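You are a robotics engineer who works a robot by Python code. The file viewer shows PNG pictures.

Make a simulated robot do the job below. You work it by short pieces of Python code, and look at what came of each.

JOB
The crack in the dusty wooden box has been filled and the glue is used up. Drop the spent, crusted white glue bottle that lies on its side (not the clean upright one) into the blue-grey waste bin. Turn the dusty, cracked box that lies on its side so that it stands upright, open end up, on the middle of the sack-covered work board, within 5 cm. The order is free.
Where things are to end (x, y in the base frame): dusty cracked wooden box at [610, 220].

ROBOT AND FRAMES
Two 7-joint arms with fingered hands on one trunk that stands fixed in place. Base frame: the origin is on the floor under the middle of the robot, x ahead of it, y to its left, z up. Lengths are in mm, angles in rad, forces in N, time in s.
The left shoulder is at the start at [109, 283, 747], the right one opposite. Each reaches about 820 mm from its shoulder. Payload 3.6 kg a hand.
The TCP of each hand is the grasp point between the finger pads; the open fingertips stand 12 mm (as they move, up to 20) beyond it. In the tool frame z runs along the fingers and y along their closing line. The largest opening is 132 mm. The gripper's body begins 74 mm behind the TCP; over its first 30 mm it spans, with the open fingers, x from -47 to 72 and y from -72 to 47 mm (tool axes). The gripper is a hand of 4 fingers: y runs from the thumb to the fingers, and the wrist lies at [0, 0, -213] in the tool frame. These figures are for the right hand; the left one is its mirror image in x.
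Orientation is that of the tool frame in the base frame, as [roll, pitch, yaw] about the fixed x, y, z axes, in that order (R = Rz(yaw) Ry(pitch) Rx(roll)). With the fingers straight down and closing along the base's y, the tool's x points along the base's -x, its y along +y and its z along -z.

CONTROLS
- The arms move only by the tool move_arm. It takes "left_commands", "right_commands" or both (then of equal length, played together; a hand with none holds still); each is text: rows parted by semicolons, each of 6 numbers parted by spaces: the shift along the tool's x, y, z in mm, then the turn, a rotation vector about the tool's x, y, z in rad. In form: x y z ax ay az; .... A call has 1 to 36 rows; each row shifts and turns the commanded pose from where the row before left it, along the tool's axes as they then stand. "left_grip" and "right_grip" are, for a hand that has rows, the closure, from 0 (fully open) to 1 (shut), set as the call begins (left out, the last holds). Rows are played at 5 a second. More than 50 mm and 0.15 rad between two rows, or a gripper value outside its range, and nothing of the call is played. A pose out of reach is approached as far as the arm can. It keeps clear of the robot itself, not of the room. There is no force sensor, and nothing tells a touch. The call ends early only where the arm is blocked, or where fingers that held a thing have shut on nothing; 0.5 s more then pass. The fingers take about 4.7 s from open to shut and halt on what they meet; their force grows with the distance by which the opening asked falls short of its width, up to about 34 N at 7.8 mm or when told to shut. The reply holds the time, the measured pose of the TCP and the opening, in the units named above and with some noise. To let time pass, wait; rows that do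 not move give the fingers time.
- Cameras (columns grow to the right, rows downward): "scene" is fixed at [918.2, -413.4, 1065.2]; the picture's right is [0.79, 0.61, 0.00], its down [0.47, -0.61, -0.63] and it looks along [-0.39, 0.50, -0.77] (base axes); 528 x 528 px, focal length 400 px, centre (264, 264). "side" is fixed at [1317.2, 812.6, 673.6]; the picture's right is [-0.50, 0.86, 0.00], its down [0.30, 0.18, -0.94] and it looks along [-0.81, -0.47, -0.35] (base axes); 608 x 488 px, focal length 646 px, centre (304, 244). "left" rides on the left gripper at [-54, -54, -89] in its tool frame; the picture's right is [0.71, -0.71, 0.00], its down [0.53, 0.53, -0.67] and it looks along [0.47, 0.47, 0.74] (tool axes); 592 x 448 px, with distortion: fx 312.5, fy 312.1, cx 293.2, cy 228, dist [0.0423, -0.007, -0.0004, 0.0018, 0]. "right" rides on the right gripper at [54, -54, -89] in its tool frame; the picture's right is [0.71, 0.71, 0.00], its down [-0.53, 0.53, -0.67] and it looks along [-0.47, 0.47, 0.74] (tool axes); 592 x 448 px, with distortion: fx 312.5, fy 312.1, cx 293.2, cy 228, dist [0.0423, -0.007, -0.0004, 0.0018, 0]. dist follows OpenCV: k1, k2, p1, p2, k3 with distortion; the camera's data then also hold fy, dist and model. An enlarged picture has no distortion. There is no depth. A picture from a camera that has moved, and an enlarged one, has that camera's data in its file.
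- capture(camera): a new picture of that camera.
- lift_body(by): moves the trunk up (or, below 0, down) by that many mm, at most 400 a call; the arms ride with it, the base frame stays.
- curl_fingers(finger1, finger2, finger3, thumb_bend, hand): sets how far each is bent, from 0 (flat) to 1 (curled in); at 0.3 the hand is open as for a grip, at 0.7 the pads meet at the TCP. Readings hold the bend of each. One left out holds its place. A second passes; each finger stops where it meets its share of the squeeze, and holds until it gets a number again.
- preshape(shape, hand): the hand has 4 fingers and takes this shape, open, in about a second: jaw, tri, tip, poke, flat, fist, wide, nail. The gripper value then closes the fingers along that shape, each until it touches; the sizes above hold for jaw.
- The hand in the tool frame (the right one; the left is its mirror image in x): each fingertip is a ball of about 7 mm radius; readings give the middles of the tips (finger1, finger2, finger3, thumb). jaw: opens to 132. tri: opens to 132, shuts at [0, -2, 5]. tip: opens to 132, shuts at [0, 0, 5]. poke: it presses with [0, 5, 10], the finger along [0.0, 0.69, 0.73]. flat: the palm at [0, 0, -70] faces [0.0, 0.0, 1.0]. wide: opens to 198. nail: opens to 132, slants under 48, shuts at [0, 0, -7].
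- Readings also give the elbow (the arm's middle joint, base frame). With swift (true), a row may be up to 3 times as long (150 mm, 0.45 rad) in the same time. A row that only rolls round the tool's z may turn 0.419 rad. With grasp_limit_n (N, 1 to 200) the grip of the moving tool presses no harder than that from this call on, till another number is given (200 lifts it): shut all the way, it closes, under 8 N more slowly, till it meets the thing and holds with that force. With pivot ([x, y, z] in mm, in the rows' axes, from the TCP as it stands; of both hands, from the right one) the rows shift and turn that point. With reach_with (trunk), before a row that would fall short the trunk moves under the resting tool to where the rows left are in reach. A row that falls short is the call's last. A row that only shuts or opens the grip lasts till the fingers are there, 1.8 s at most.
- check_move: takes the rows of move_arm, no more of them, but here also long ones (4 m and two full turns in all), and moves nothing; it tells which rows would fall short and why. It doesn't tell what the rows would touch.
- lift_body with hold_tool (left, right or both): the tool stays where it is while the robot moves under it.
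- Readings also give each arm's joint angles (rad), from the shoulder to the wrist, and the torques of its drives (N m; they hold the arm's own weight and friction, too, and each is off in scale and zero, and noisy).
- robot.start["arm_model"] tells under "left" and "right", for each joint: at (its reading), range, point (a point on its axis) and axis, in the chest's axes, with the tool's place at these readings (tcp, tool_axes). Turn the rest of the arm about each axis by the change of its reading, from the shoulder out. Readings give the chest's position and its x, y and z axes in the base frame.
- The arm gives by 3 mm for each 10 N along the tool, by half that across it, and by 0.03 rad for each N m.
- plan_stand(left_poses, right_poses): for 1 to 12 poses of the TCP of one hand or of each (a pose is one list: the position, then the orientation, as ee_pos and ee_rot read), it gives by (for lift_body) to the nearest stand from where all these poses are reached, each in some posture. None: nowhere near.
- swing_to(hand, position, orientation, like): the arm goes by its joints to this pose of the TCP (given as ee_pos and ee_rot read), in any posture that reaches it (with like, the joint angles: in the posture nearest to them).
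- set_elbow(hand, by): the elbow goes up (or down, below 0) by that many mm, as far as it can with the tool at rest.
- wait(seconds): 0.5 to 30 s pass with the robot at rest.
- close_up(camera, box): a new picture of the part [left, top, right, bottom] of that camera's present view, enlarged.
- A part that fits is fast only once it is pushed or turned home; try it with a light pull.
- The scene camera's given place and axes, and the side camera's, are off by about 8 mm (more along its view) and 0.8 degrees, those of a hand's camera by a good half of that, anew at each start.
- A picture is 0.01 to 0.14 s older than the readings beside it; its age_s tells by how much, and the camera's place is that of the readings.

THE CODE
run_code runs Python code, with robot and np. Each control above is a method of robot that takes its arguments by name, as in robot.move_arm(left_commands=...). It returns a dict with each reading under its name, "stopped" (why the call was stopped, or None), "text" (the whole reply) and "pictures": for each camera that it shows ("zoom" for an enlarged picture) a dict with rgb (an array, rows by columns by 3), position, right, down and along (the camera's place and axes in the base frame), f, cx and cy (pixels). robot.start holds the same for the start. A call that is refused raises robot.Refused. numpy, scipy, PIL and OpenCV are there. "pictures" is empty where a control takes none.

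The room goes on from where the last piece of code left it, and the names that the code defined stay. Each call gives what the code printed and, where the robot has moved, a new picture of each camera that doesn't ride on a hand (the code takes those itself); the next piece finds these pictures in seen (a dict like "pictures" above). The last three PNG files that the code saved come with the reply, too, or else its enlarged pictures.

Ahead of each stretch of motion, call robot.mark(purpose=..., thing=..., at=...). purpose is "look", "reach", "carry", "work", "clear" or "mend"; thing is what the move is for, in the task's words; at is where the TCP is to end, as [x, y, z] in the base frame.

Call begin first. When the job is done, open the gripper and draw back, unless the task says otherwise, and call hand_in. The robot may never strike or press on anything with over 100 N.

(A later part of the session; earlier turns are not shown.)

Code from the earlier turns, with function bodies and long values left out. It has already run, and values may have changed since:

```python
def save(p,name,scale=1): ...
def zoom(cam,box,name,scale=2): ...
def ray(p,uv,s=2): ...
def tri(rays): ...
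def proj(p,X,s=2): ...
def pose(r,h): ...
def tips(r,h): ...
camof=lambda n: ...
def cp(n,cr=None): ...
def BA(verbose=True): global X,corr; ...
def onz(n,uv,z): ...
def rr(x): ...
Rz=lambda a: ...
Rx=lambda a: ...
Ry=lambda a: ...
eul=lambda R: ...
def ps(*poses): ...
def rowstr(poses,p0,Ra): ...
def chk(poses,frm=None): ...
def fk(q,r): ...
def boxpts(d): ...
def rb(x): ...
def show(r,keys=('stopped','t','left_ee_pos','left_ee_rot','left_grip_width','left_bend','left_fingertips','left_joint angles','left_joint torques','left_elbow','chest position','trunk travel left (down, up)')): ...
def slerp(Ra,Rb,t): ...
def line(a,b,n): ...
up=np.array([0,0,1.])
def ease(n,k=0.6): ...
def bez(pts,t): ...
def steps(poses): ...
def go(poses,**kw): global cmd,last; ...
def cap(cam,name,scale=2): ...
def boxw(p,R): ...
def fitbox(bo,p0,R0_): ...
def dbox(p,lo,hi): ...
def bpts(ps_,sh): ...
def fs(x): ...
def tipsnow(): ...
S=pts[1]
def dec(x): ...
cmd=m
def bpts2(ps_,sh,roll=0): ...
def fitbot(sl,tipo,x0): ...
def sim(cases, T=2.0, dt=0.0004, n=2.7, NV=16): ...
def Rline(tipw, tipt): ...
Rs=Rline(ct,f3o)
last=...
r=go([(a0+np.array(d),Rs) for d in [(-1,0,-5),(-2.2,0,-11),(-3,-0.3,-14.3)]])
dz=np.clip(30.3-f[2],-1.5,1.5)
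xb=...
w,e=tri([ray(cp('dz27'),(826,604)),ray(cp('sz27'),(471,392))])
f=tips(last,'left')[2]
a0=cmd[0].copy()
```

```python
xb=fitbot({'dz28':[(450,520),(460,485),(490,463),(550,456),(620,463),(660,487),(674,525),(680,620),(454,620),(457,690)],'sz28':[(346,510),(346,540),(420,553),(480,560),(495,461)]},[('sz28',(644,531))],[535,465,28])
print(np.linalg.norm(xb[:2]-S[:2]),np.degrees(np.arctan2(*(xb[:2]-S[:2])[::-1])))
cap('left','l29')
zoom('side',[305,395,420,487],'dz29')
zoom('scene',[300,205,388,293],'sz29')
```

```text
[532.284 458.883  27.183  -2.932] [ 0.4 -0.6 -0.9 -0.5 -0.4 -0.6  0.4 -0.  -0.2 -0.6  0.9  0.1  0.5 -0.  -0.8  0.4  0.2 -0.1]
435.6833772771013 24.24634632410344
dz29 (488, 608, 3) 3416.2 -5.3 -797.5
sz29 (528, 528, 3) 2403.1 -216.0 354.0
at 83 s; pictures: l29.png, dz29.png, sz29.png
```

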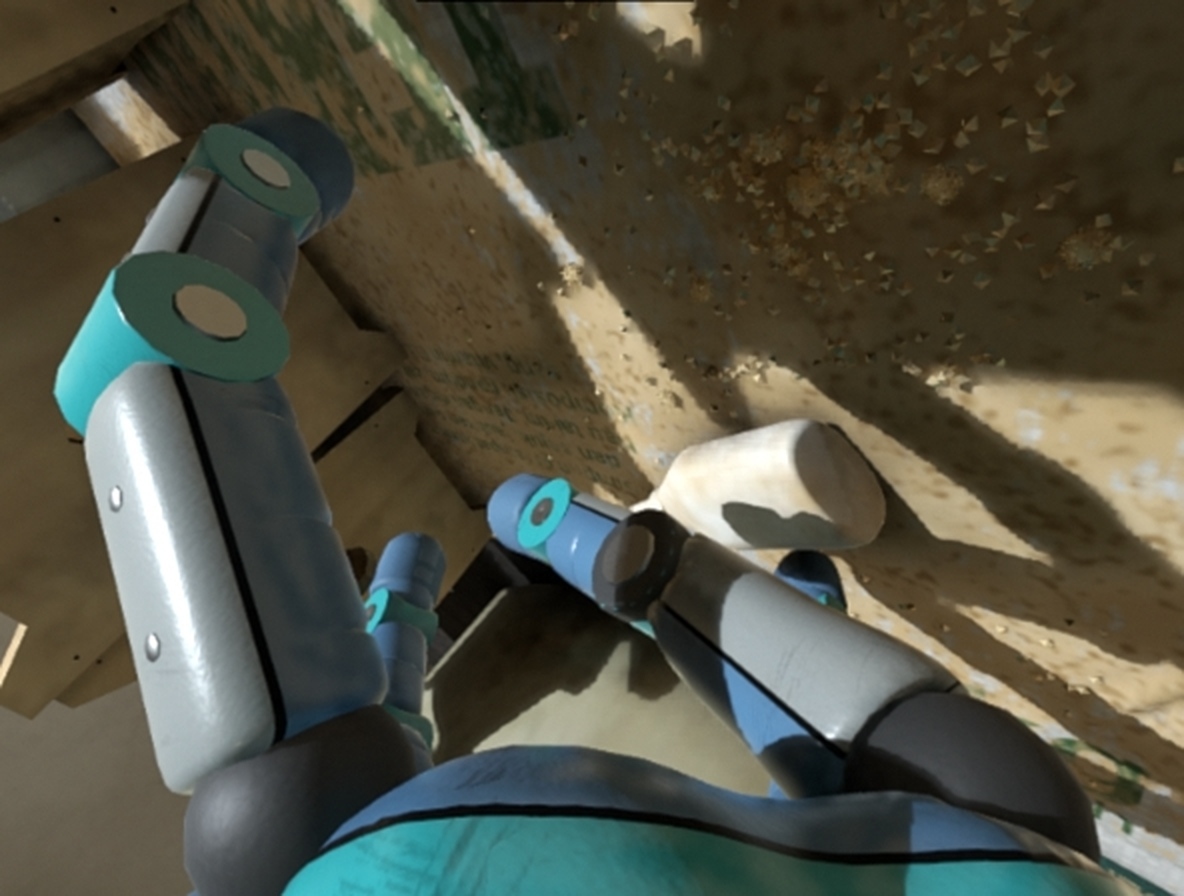

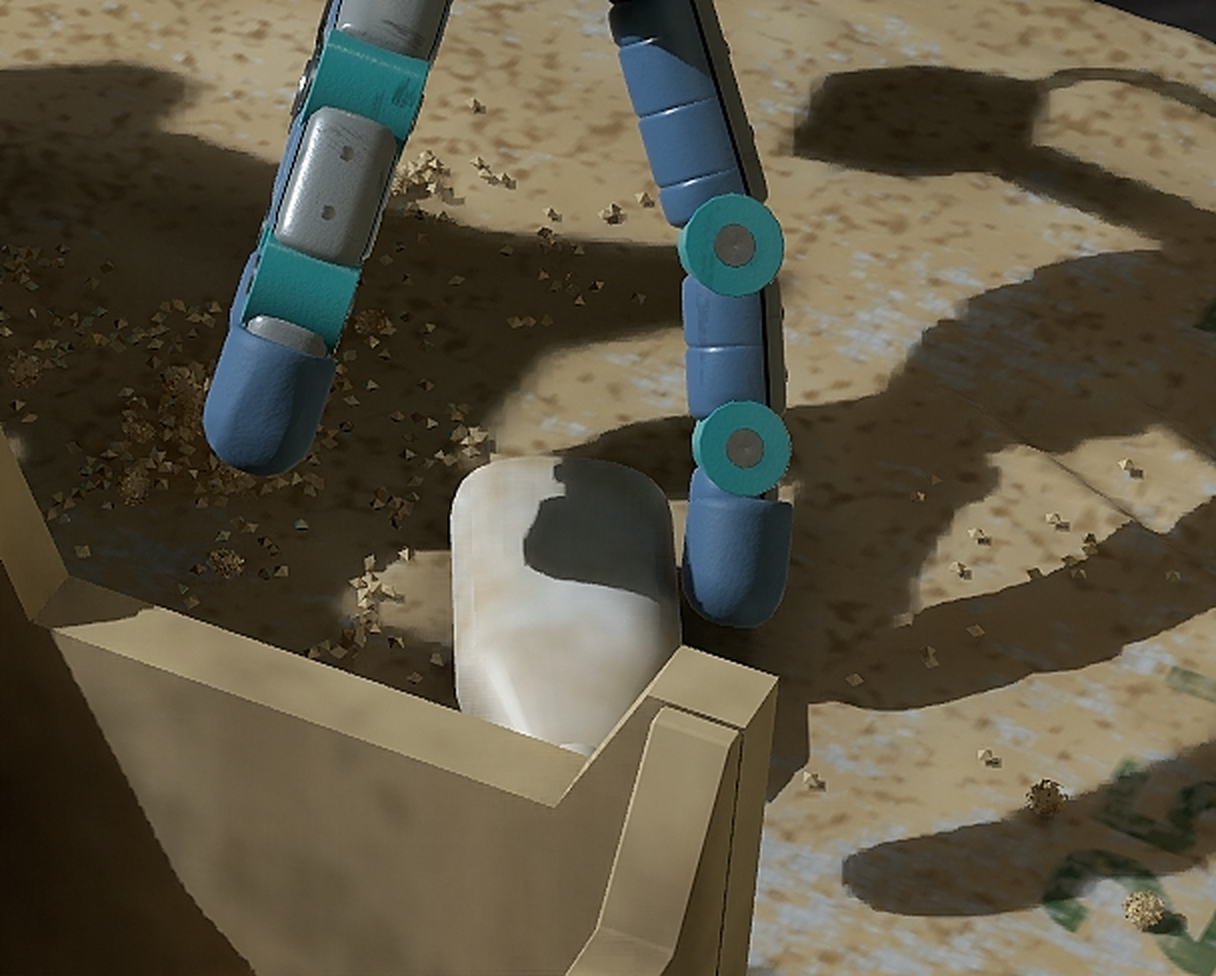

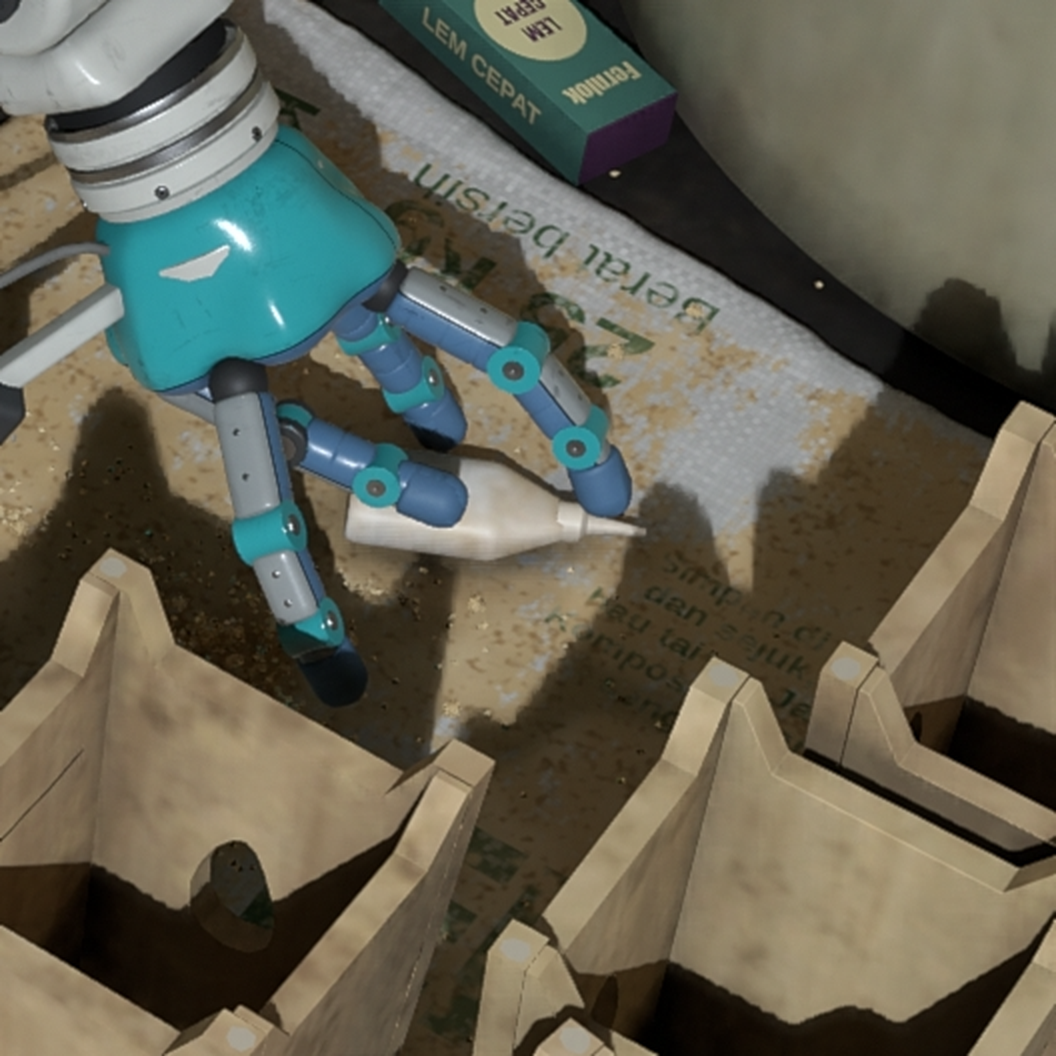

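```python
yawb=xb[2];ax=Rz(yawb)[:,0];lat=Rz(yawb)[:,1];base=np.array([xb[0],xb[1],22.7]);Rq=Rz(yawb).T
t_=np.radians(33);ya=Rz(26.3);zt=ya[:,0]*np.sin(t_)-up*np.cos(t_);Rb=np.array([ya[:,1],np.cross(zt,ya[:,1]),zt]).T
pc=base+ax*9.5+up*0.2;Pb=pc-5.4*zt;print(Pb,np.linalg.norm(Pb-213*zt-S))
tg=Pb+np.array([-0.5,1.0,0.6])
poses=[(bez([cmd[0],(cmd[0]+tg)/2+up*10,tg],t),slerp(cmd[1],Rb,t)) for t in (0.1,0.28,0.5,0.72,0.88,0.97,1)]
ft=[np.array(v) for v in last['left_fingertips']]+[np.array([0,5,-18.]),np.array([0,-21,-38.])]
for p,R in poses: print([(Rq@(p+R@ft[i]-base)).round().tolist() for i in (0,2,3,4,5)],round(np.linalg.norm(p-213*R[:,2]-S),1))
c_=chk(poses,cmd);print(c_)
if c_.startswith('every'):
    robot.mark(purpose='reach',thing='spent, crusted white glue bottle',at=[float(v) for v in Pb.round()])
    r=go(poses,grasp_limit_n=12)
    r=robot.curl_fingers(finger1=0.51,finger3=0.51,hand='left');last=r;show(r)
    print([(Rq@(t-base)).round(1) for t in tips(last,'left')])
    cap('left','l30')
    zoom('side',[305,395,420,487],'dz30')
    zoom('scene',[290,205,378,293],'sz30')
```

```text
[538.098 461.92   27.429] 603.2136100409501
[[3.0, -101.0, 41.0], [22.0, 32.0, 8.0], [23.0, -35.0, 48.0], [3.0, -32.0, 47.0], [-29.0, -27.0, 48.0]] 591.4
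[[4.0, -94.0, 35.0], [20.0, 41.0, 9.0], [23.0, -28.0, 46.0], [3.0, -26.0, 45.0], [-30.0, -21.0, 46.0]] 590.2
[[6.0, -85.0, 27.0], [17.0, 52.0, 8.0], [22.0, -19.0, 41.0], [2.0, -17.0, 40.0], [-31.0, -14.0, 42.0]] 591.1
[[7.0, -76.0, 17.0], [14.0, 62.0, 6.0], [22.0, -10.0, 35.0], [2.0, -9.0, 34.0], [-31.0, -7.0, 36.0]] 594.5
[[8.0, -69.0, 8.0], [12.0, 69.0, 3.0], [22.0, -4.0, 29.0], [1.0, -3.0, 28.0], [-31.0, -2.0, 31.0]] 598.7
[[9.0, -65.0, 3.0], [10.0, 73.0, 1.0], [21.0, -0.0, 25.0], [1.0, 0.0, 24.0], [-32.0, 1.0, 27.0]] 601.6
[[9.0, -63.0, 1.0], [10.0, 75.0, 0.0], [21.0, 1.0, 24.0], [1.0, 1.0, 23.0], [-32.0, 2.0, 26.0]] 602.7
every row is in reach
left fingertips at the last pose, as now bent (base frame): [[569.0, 404.0, 22.0], [589.0, 485.0, 57.0], [508.0, 527.0, 22.0], [552.0, 467.0, 45.0]]
err [ 1.5 -6.7 -1.4] [-0.005  0.003 -0.001]
stopped None
t 84.5
left_ee_pos [539.1, 456.2, 26.6]
left_ee_rot [2.571, 0.003, 2.029]
left_grip_width 54.1
left_bend [0.35, 0.35, 0.3, 0.83]
left_fingertips [[-64.5, 0.5, 5.6], [-0.1, 65.1, 5.5], [73.7, -1.0, 5.6], [0.2, 22.3, -7.2]]
left_joint angles [0.894, 0.333, 0.182, 0.211, -0.208, -0.124, 0.677]
left_joint torques [8.44, 5.62, 0.49, 2.51, 0.02, 0.23, 0.24]
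left_elbow [288.2, 346.8, 450.0]
chest position [100.1, -0.2, 722.2]
trunk travel left (down, up) [0.0, 676.0]
stopped None
t 85.8
left_ee_pos [538.0, 459.3, 26.1]
left_ee_rot [2.567, -0.003, 2.03]
left_grip_width 33.9
left_bend [0.49, 0.35, 0.38, 0.83]
left_fingertips [[-40.4, 0.1, 6.9], [-0.1, 65.1, 5.5], [58.5, 0.2, 9.3], [0.2, 22.3, -7.2]]
left_joint angles [0.888, 0.333, 0.187, 0.225, -0.223, -0.136, 0.684]
left_joint torques [8.1, 3.14, 0.73, 2.27, 0.0, 0.28, 0.39]
left_elbow [289.9, 347.0, 448.0]
chest position [99.9, -0.4, 722.3]
trunk travel left (down, up) [0.0, 676.0]
[array([  8.5, -42.7,  -2.5]), array([62.9, -3.3, 34.2]), array([11.4, 56.2, -4.1]), array([20.1, -2.3, 21.6])]
dz30 (488, 608, 3) 3416.2 -5.3 -797.5
sz30 (528, 528, 3) 2403.1 -156.0 354.0
at 87 s; pictures: scene, side, l30.png, dz30.png, sz30.png
```

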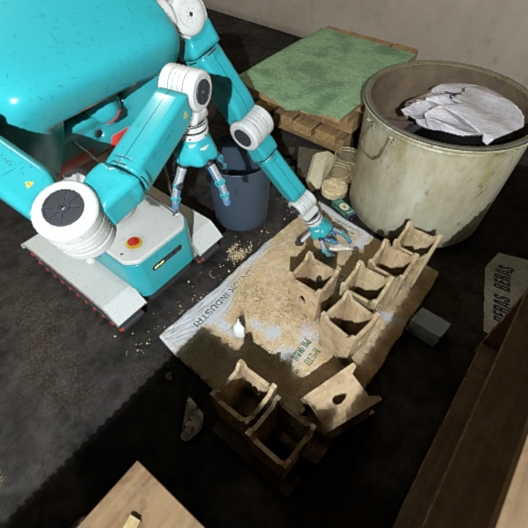

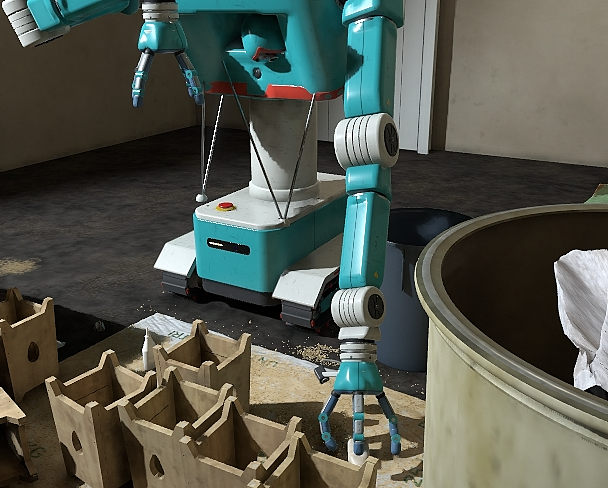

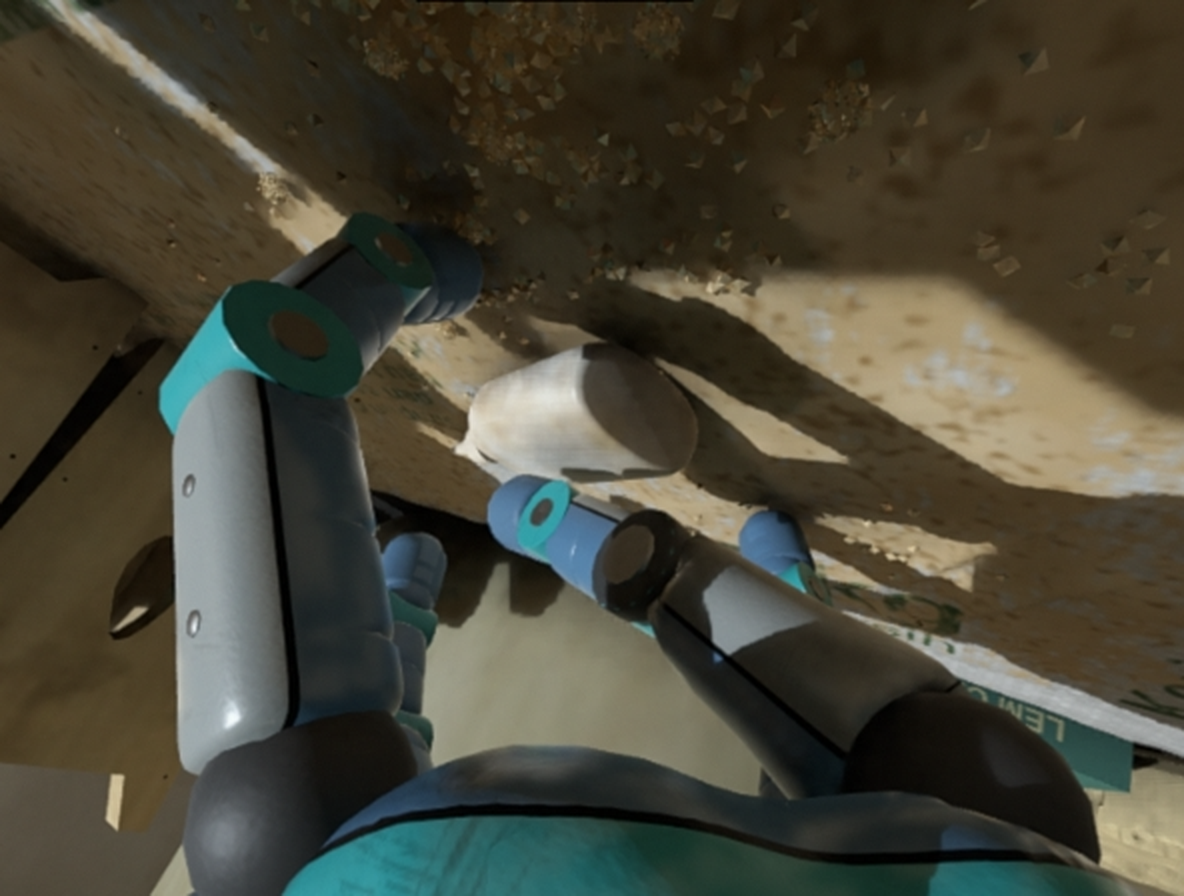

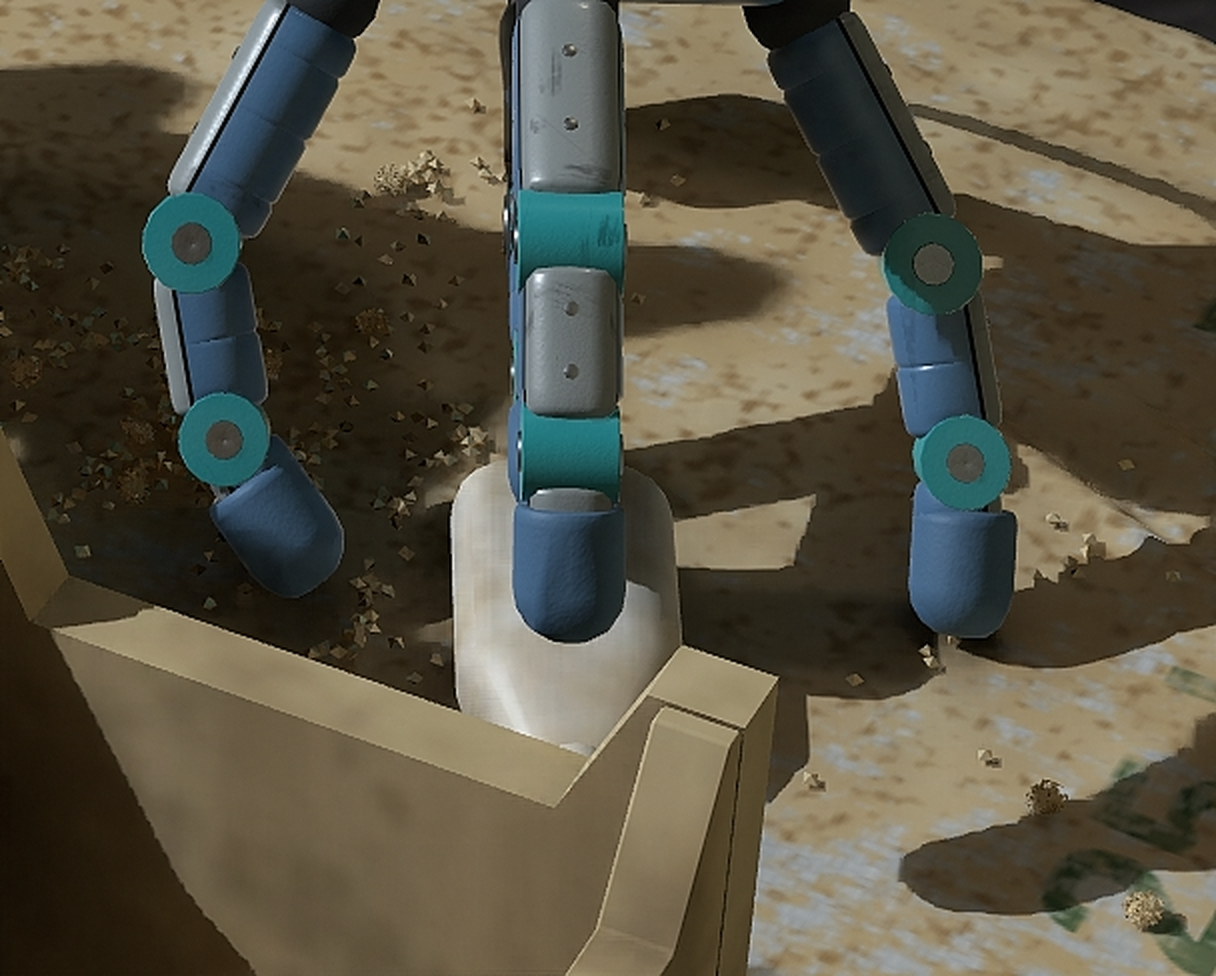

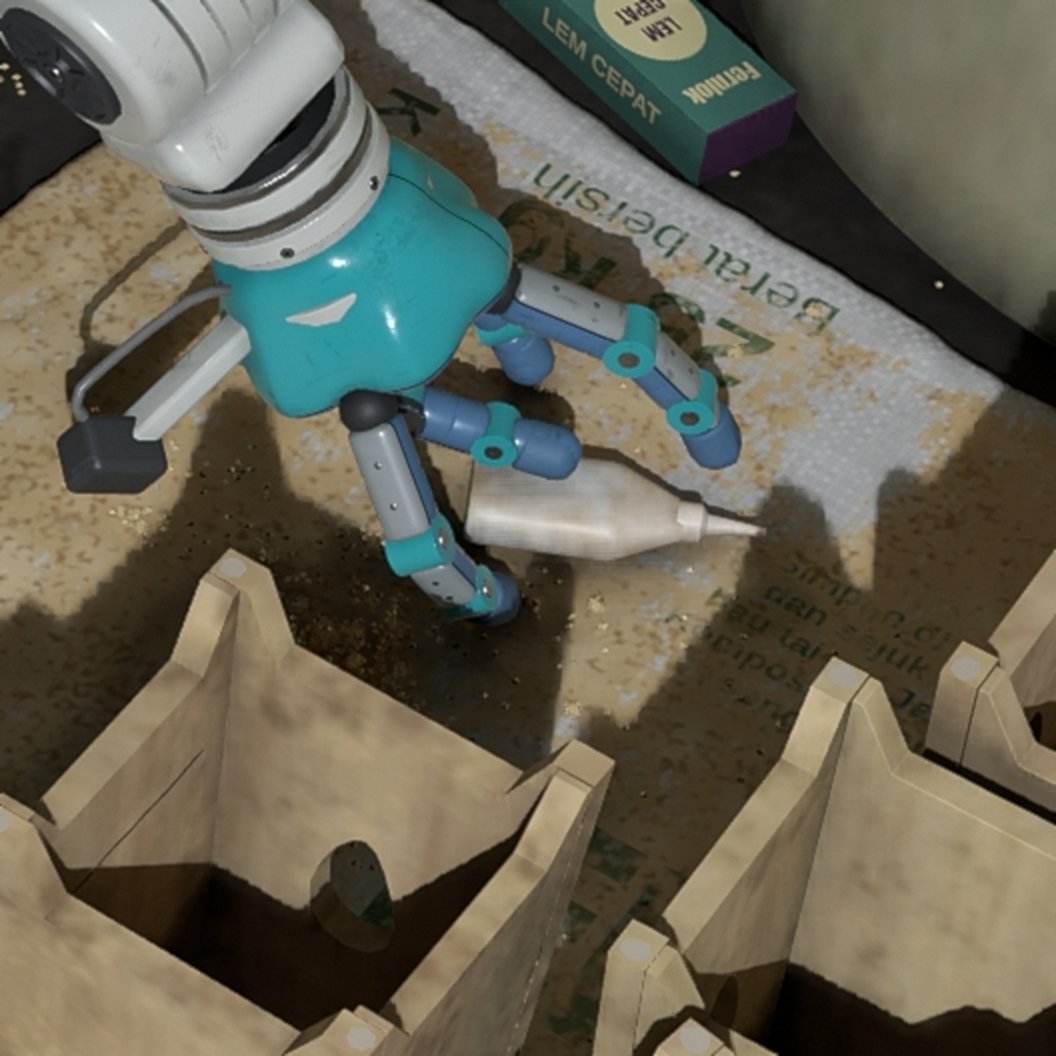

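```python
tg=cmd[0]+up*2.8+ax*2.5
go([(cmd[0]+up*2.2+ax*1,Rb),(tg,Rb),(tg,Rb)])
print([(Rq@(t-base)).round(1) for t in tips(last,'left')])
cap('left','l31')
zoom('side',[305,395,420,487],'dz31')
zoom('scene',[290,205,378,293],'sz31')
```

```text
err [-0.2 -4.8 -1.5] [-0.005  0.003 -0.001]
stopped None
t 90.4
left_ee_pos [539.6, 459.3, 29.3]
left_ee_rot [2.571, 0.003, 2.029]
left_grip_width 31.7
left_bend [0.51, 0.35, 0.43, 0.83]
left_fingertips [[-38.2, -0.3, 5.9], [-0.1, 65.1, 5.5], [48.5, 0.6, 10.0], [0.2, 22.3, -7.2]]
left_joint angles [0.838, 0.335, 0.14, 0.337, -0.106, -0.195, 0.621]
left_joint torques [8.91, 5.92, 0.56, 2.21, 0.01, 0.4, 0.24]
left_elbow [271.7, 352.1, 440.1]
chest position [100.1, -0.2, 722.2]
trunk travel left (down, up) [0.0, 676.0]
[array([  9. , -41.2,   1.6]), array([64.4, -3.9, 37.1]), array([13.4, 45.4, -1.6]), array([21.6, -3. , 24.7])]
dz31 (488, 608, 3) 3416.2 -5.3 -797.5
sz31 (528, 528, 3) 2403.1 -156.0 354.0
at 91 s; pictures: scene, side, l31.png, dz31.png, sz31.png
```

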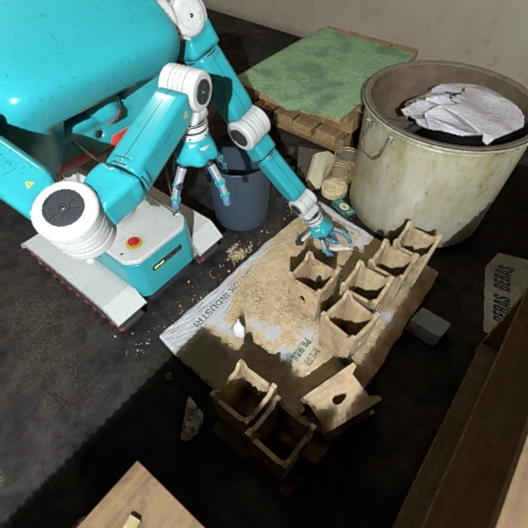

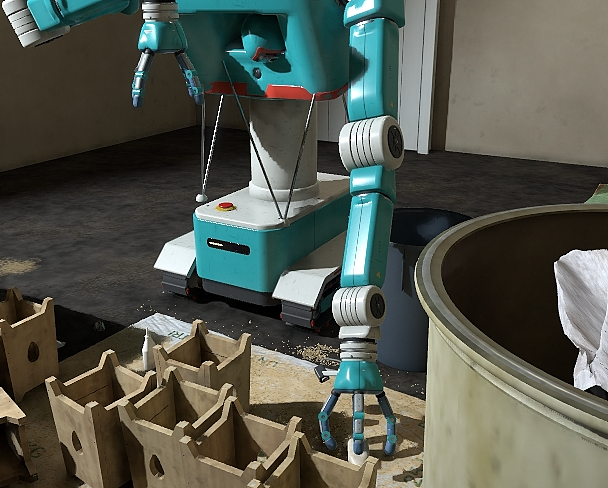

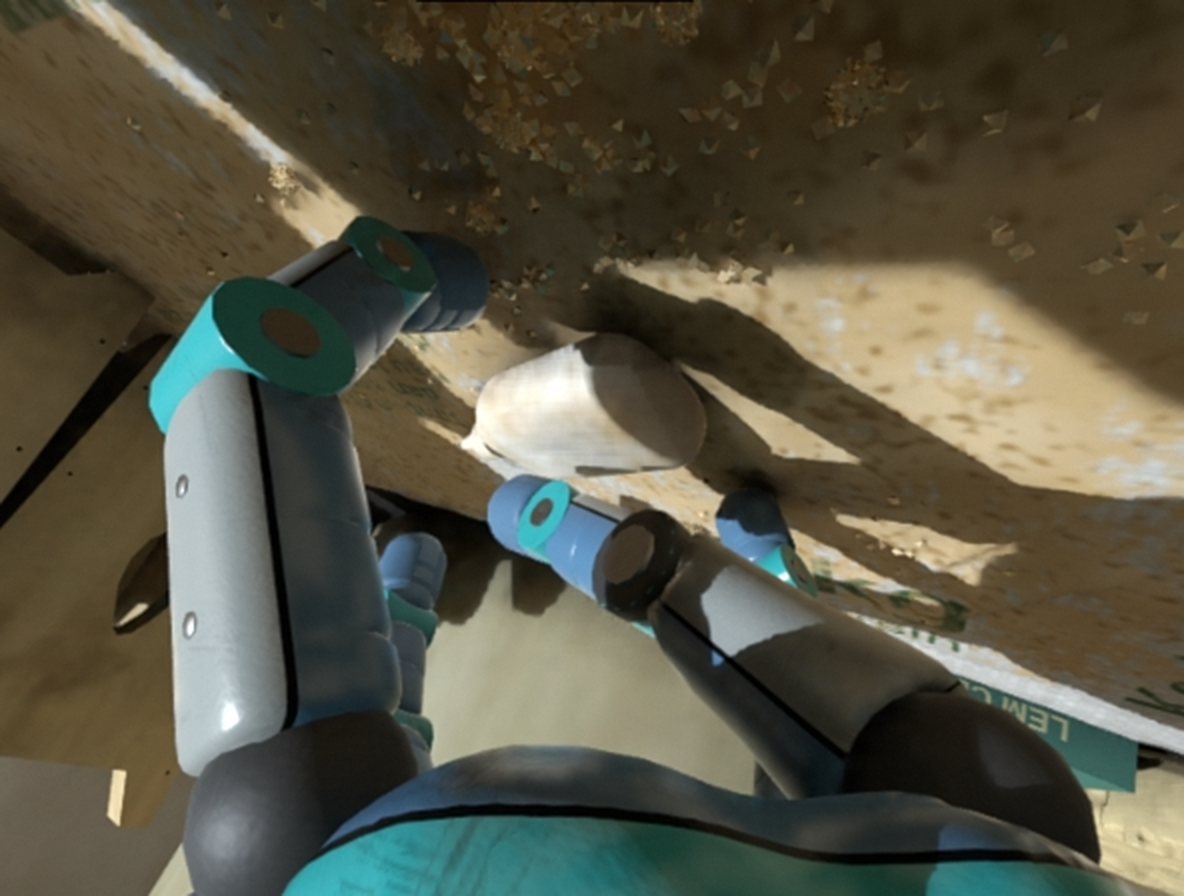

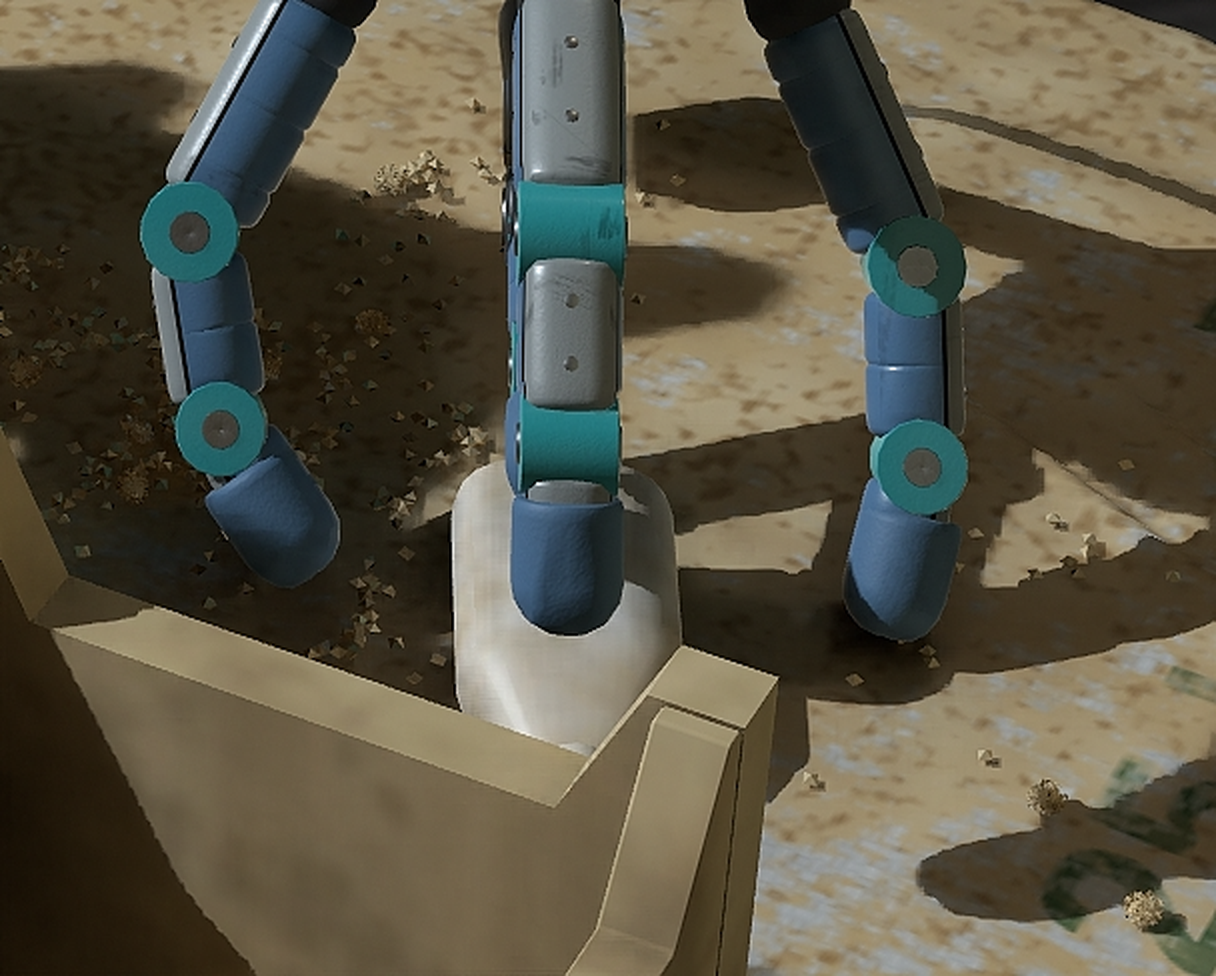

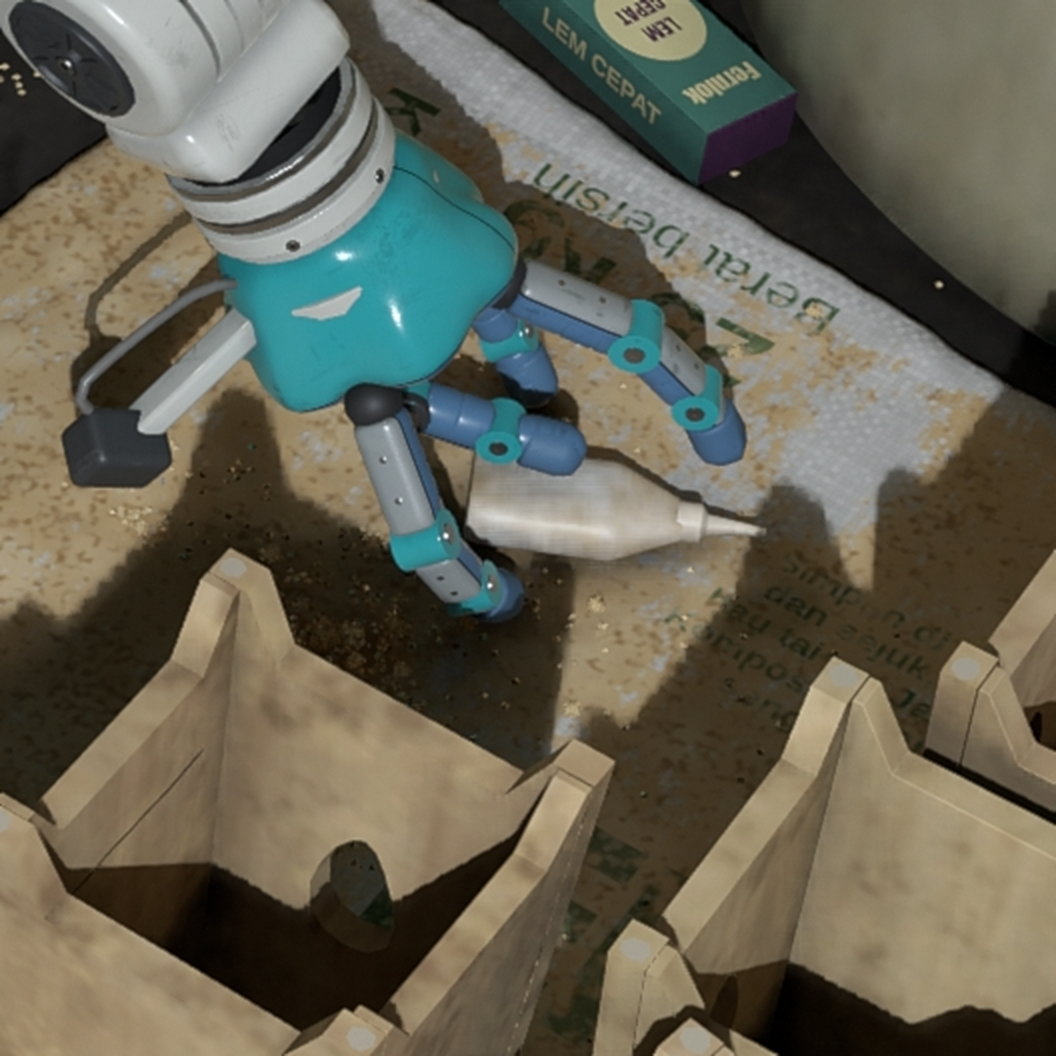

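```python
r=robot.curl_fingers(finger1=0.585,finger3=0.55,hand='left');last=r;show(r)
print([(Rq@(t-base)).round(1) for t in tips(last,'left')])
cap('left','l32')
zoom('side',[305,395,420,487],'dz32')
zoom('scene',[290,205,378,293],'sz32')
```

```text
stopped None
t 92.7
left_ee_pos [539.7, 459.3, 29.4]
left_ee_rot [2.571, 0.003, 2.029]
left_grip_width 22.4
left_bend [0.58, 0.35, 0.5, 0.83]
left_fingertips [[-26.4, 0.3, 6.0], [-0.1, 65.1, 5.5], [38.2, 0.2, 7.7], [0.2, 22.3, -7.2]]
left_joint angles [0.838, 0.335, 0.14, 0.337, -0.106, -0.195, 0.621]
left_joint torques [8.27, 5.28, 0.76, 2.55, -0.07, 0.3, 0.26]
left_elbow [271.7, 352.1, 440.1]
chest position [100.1, -0.2, 722.2]
trunk travel left (down, up) [0.0, 676.0]
[array([  9.9, -29.5,   1.9]), array([64.5, -4. , 37.2]), array([11.7, 35.1,  0.2]), array([21.7, -3. , 24.8])]
dz32 (488, 608, 3) 3416.2 -5.3 -797.5
sz32 (528, 528, 3) 2403.1 -156.0 354.0
at 94 s; pictures: scene, side, l32.png, dz32.png, sz32.png
```

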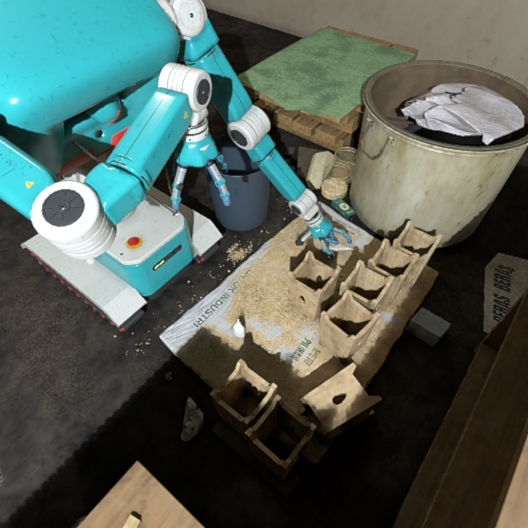

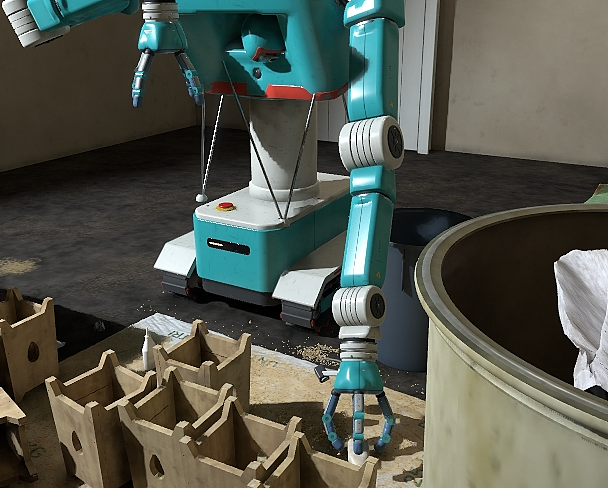

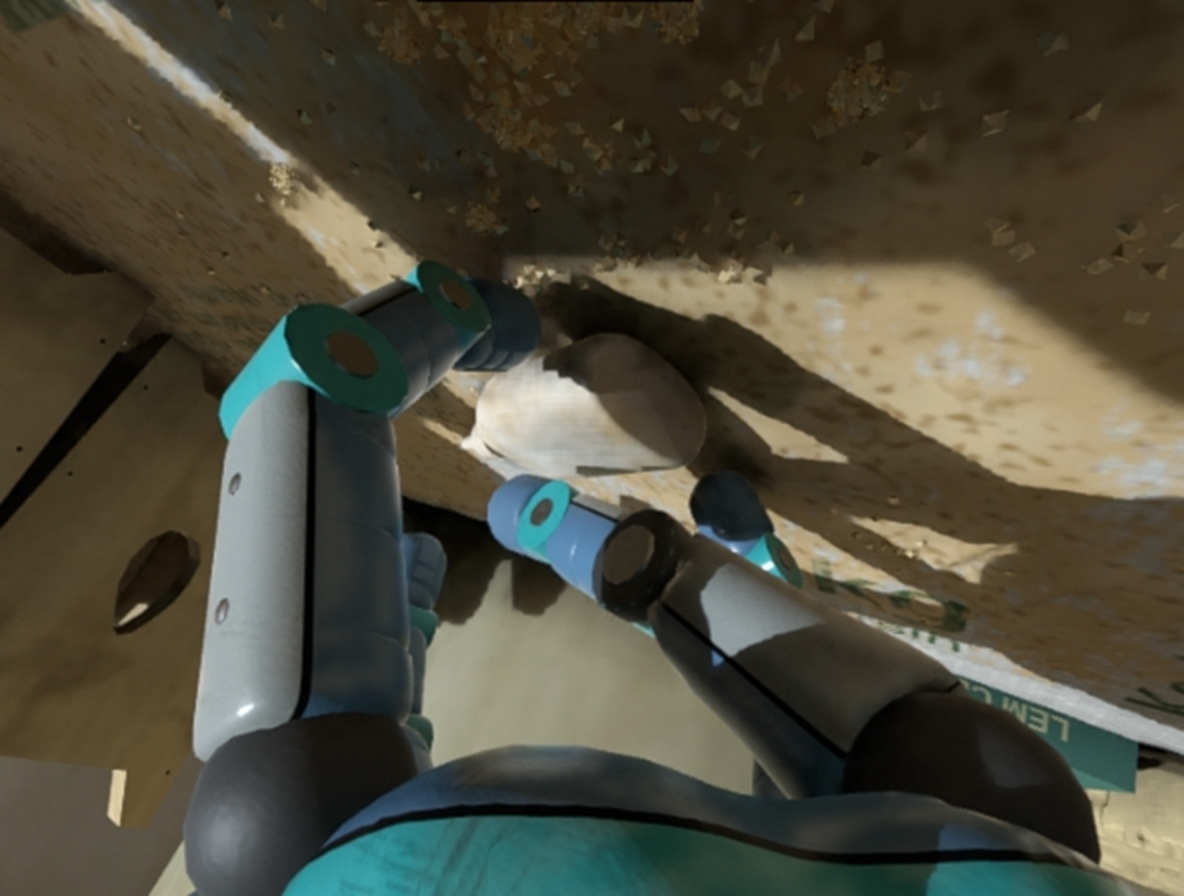

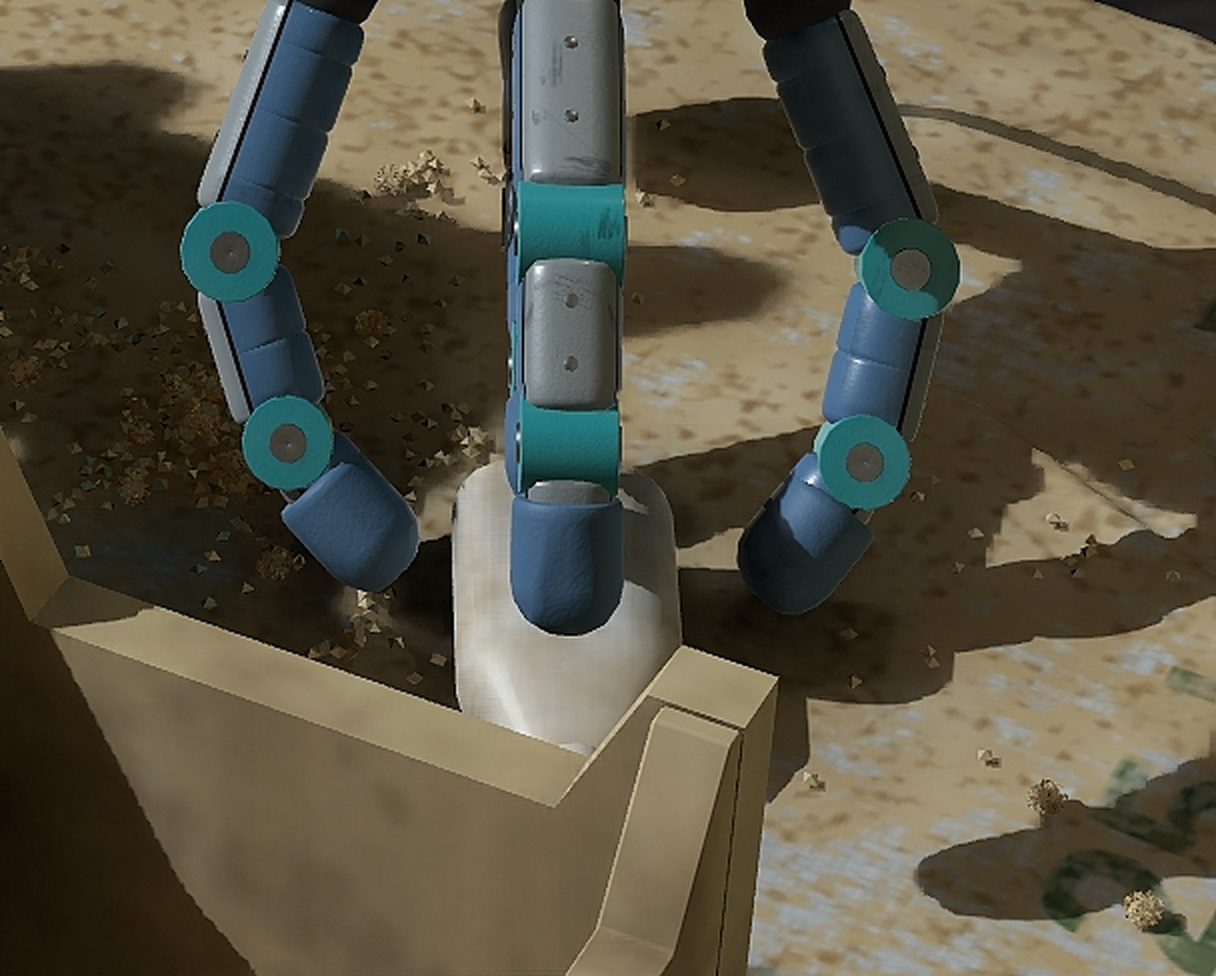

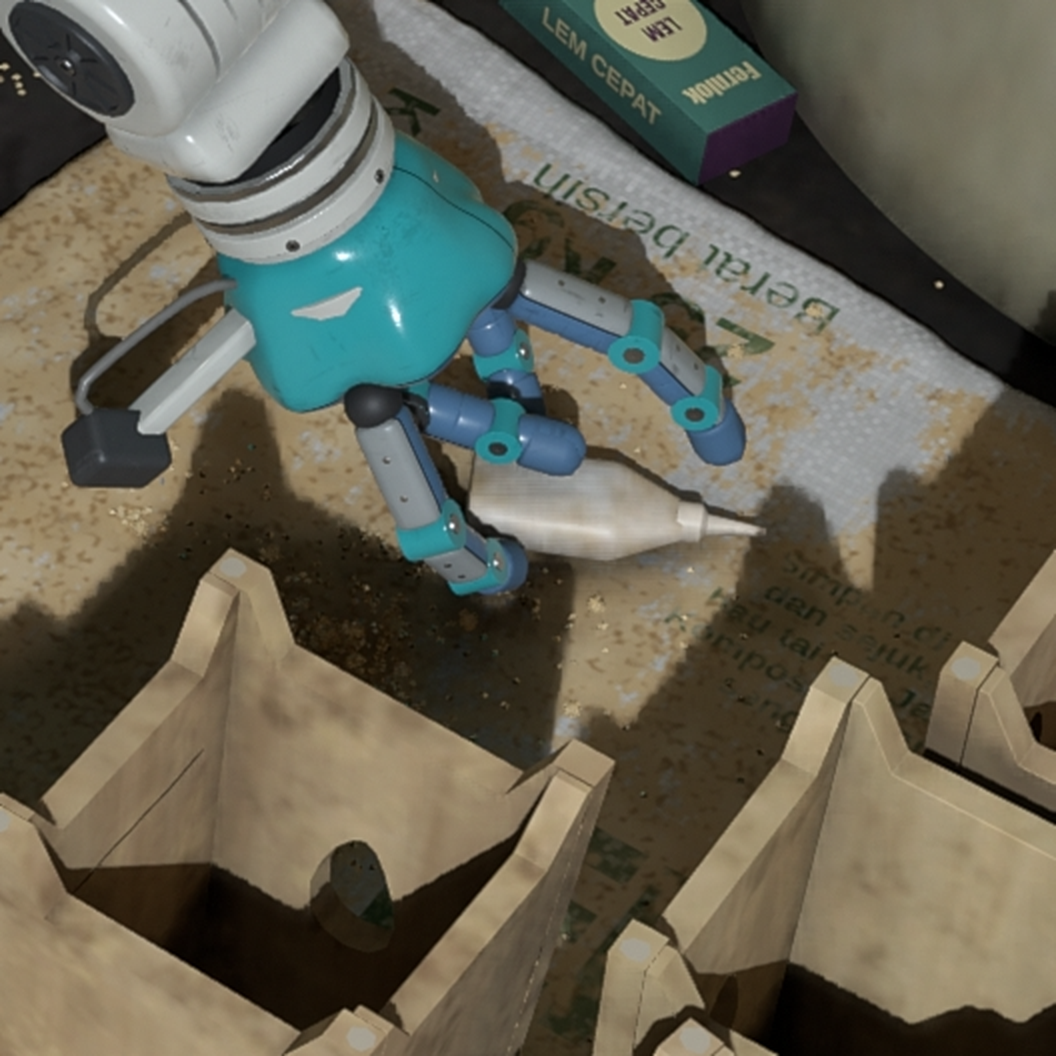

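```python
r=robot.curl_fingers(finger1=0.7,finger3=0.7,hand='left');last=r;show(r)
print([(Rq@(t-base)).round(1) for t in tips(last,'left')])
ft=np.array(r['left_fingertips']);sep=ft[2,0]-ft[0,0];print(sep)
if 38<sep<49:
    robot.mark(purpose='carry',thing='spent, crusted white glue bottle',at=[185.,425.,330.])
    a0=cmd[0].copy()
    go([(a0-ax*s_+up*h,Rb) for s_,h in ((1,2),(6,7),(17,15),(32,24),(42,30))])
cap('left','l33')
zoom('side',[295,350,440,466],'dz33')
zoom('scene',[280,190,368,278],'sz33')
```

```text
stopped None
t 95.3
left_ee_pos [540.0, 459.4, 29.8]
left_ee_rot [2.569, 0.003, 2.029]
left_grip_width 18.6
left_bend [0.62, 0.35, 0.57, 0.83]
left_fingertips [[-18.7, 0.1, 8.7], [-0.1, 65.1, 5.5], [24.2, 0.6, 8.3], [0.2, 22.3, -7.2]]
left_joint angles [0.838, 0.335, 0.14, 0.339, -0.106, -0.195, 0.621]
left_joint torques [7.7, 4.94, 0.8, 2.45, -0.09, 0.15, 0.28]
left_elbow [271.7, 352.1, 440.1]
chest position [100.1, -0.2, 722.2]
trunk travel left (down, up) [0.0, 676.0]
[array([ 11.6, -21.9,  -0.1]), array([64.8, -4. , 37.7]), array([12.5, 21. ,  0.4]), array([21.9, -3.1, 25.2])]
42.9
err [ 0.5 -3.5  0.2] [-0.004  0.002 -0.003]
stopped None
t 96.8
left_ee_pos [503.0, 441.4, 61.0]
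left_ee_rot [2.569, 0.003, 2.027]
left_grip_width 18.7
left_bend [0.61, 0.35, 0.57, 0.83]
left_fingertips [[-18.6, -0.1, 9.1], [-0.1, 65.1, 5.5], [24.7, 0.4, 9.7], [0.2, 22.3, -7.2]]
left_joint angles [0.51, 0.274, 0.124, 1.0, -0.082, -0.525, 0.599]
left_joint torques [5.04, 3.79, 1.56, 3.07, -0.19, 0.39, 0.31]
left_elbow [167.5, 352.3, 409.6]
chest position [100.1, -0.2, 722.2]
trunk travel left (down, up) [0.0, 676.0]
dz33 (488, 608, 3) 2709.4 37.7 -443.7
sz33 (528, 528, 3) 2403.1 -96.0 444.0
at 98 s; pictures: scene, side, l33.png, dz33.png, sz33.png
```

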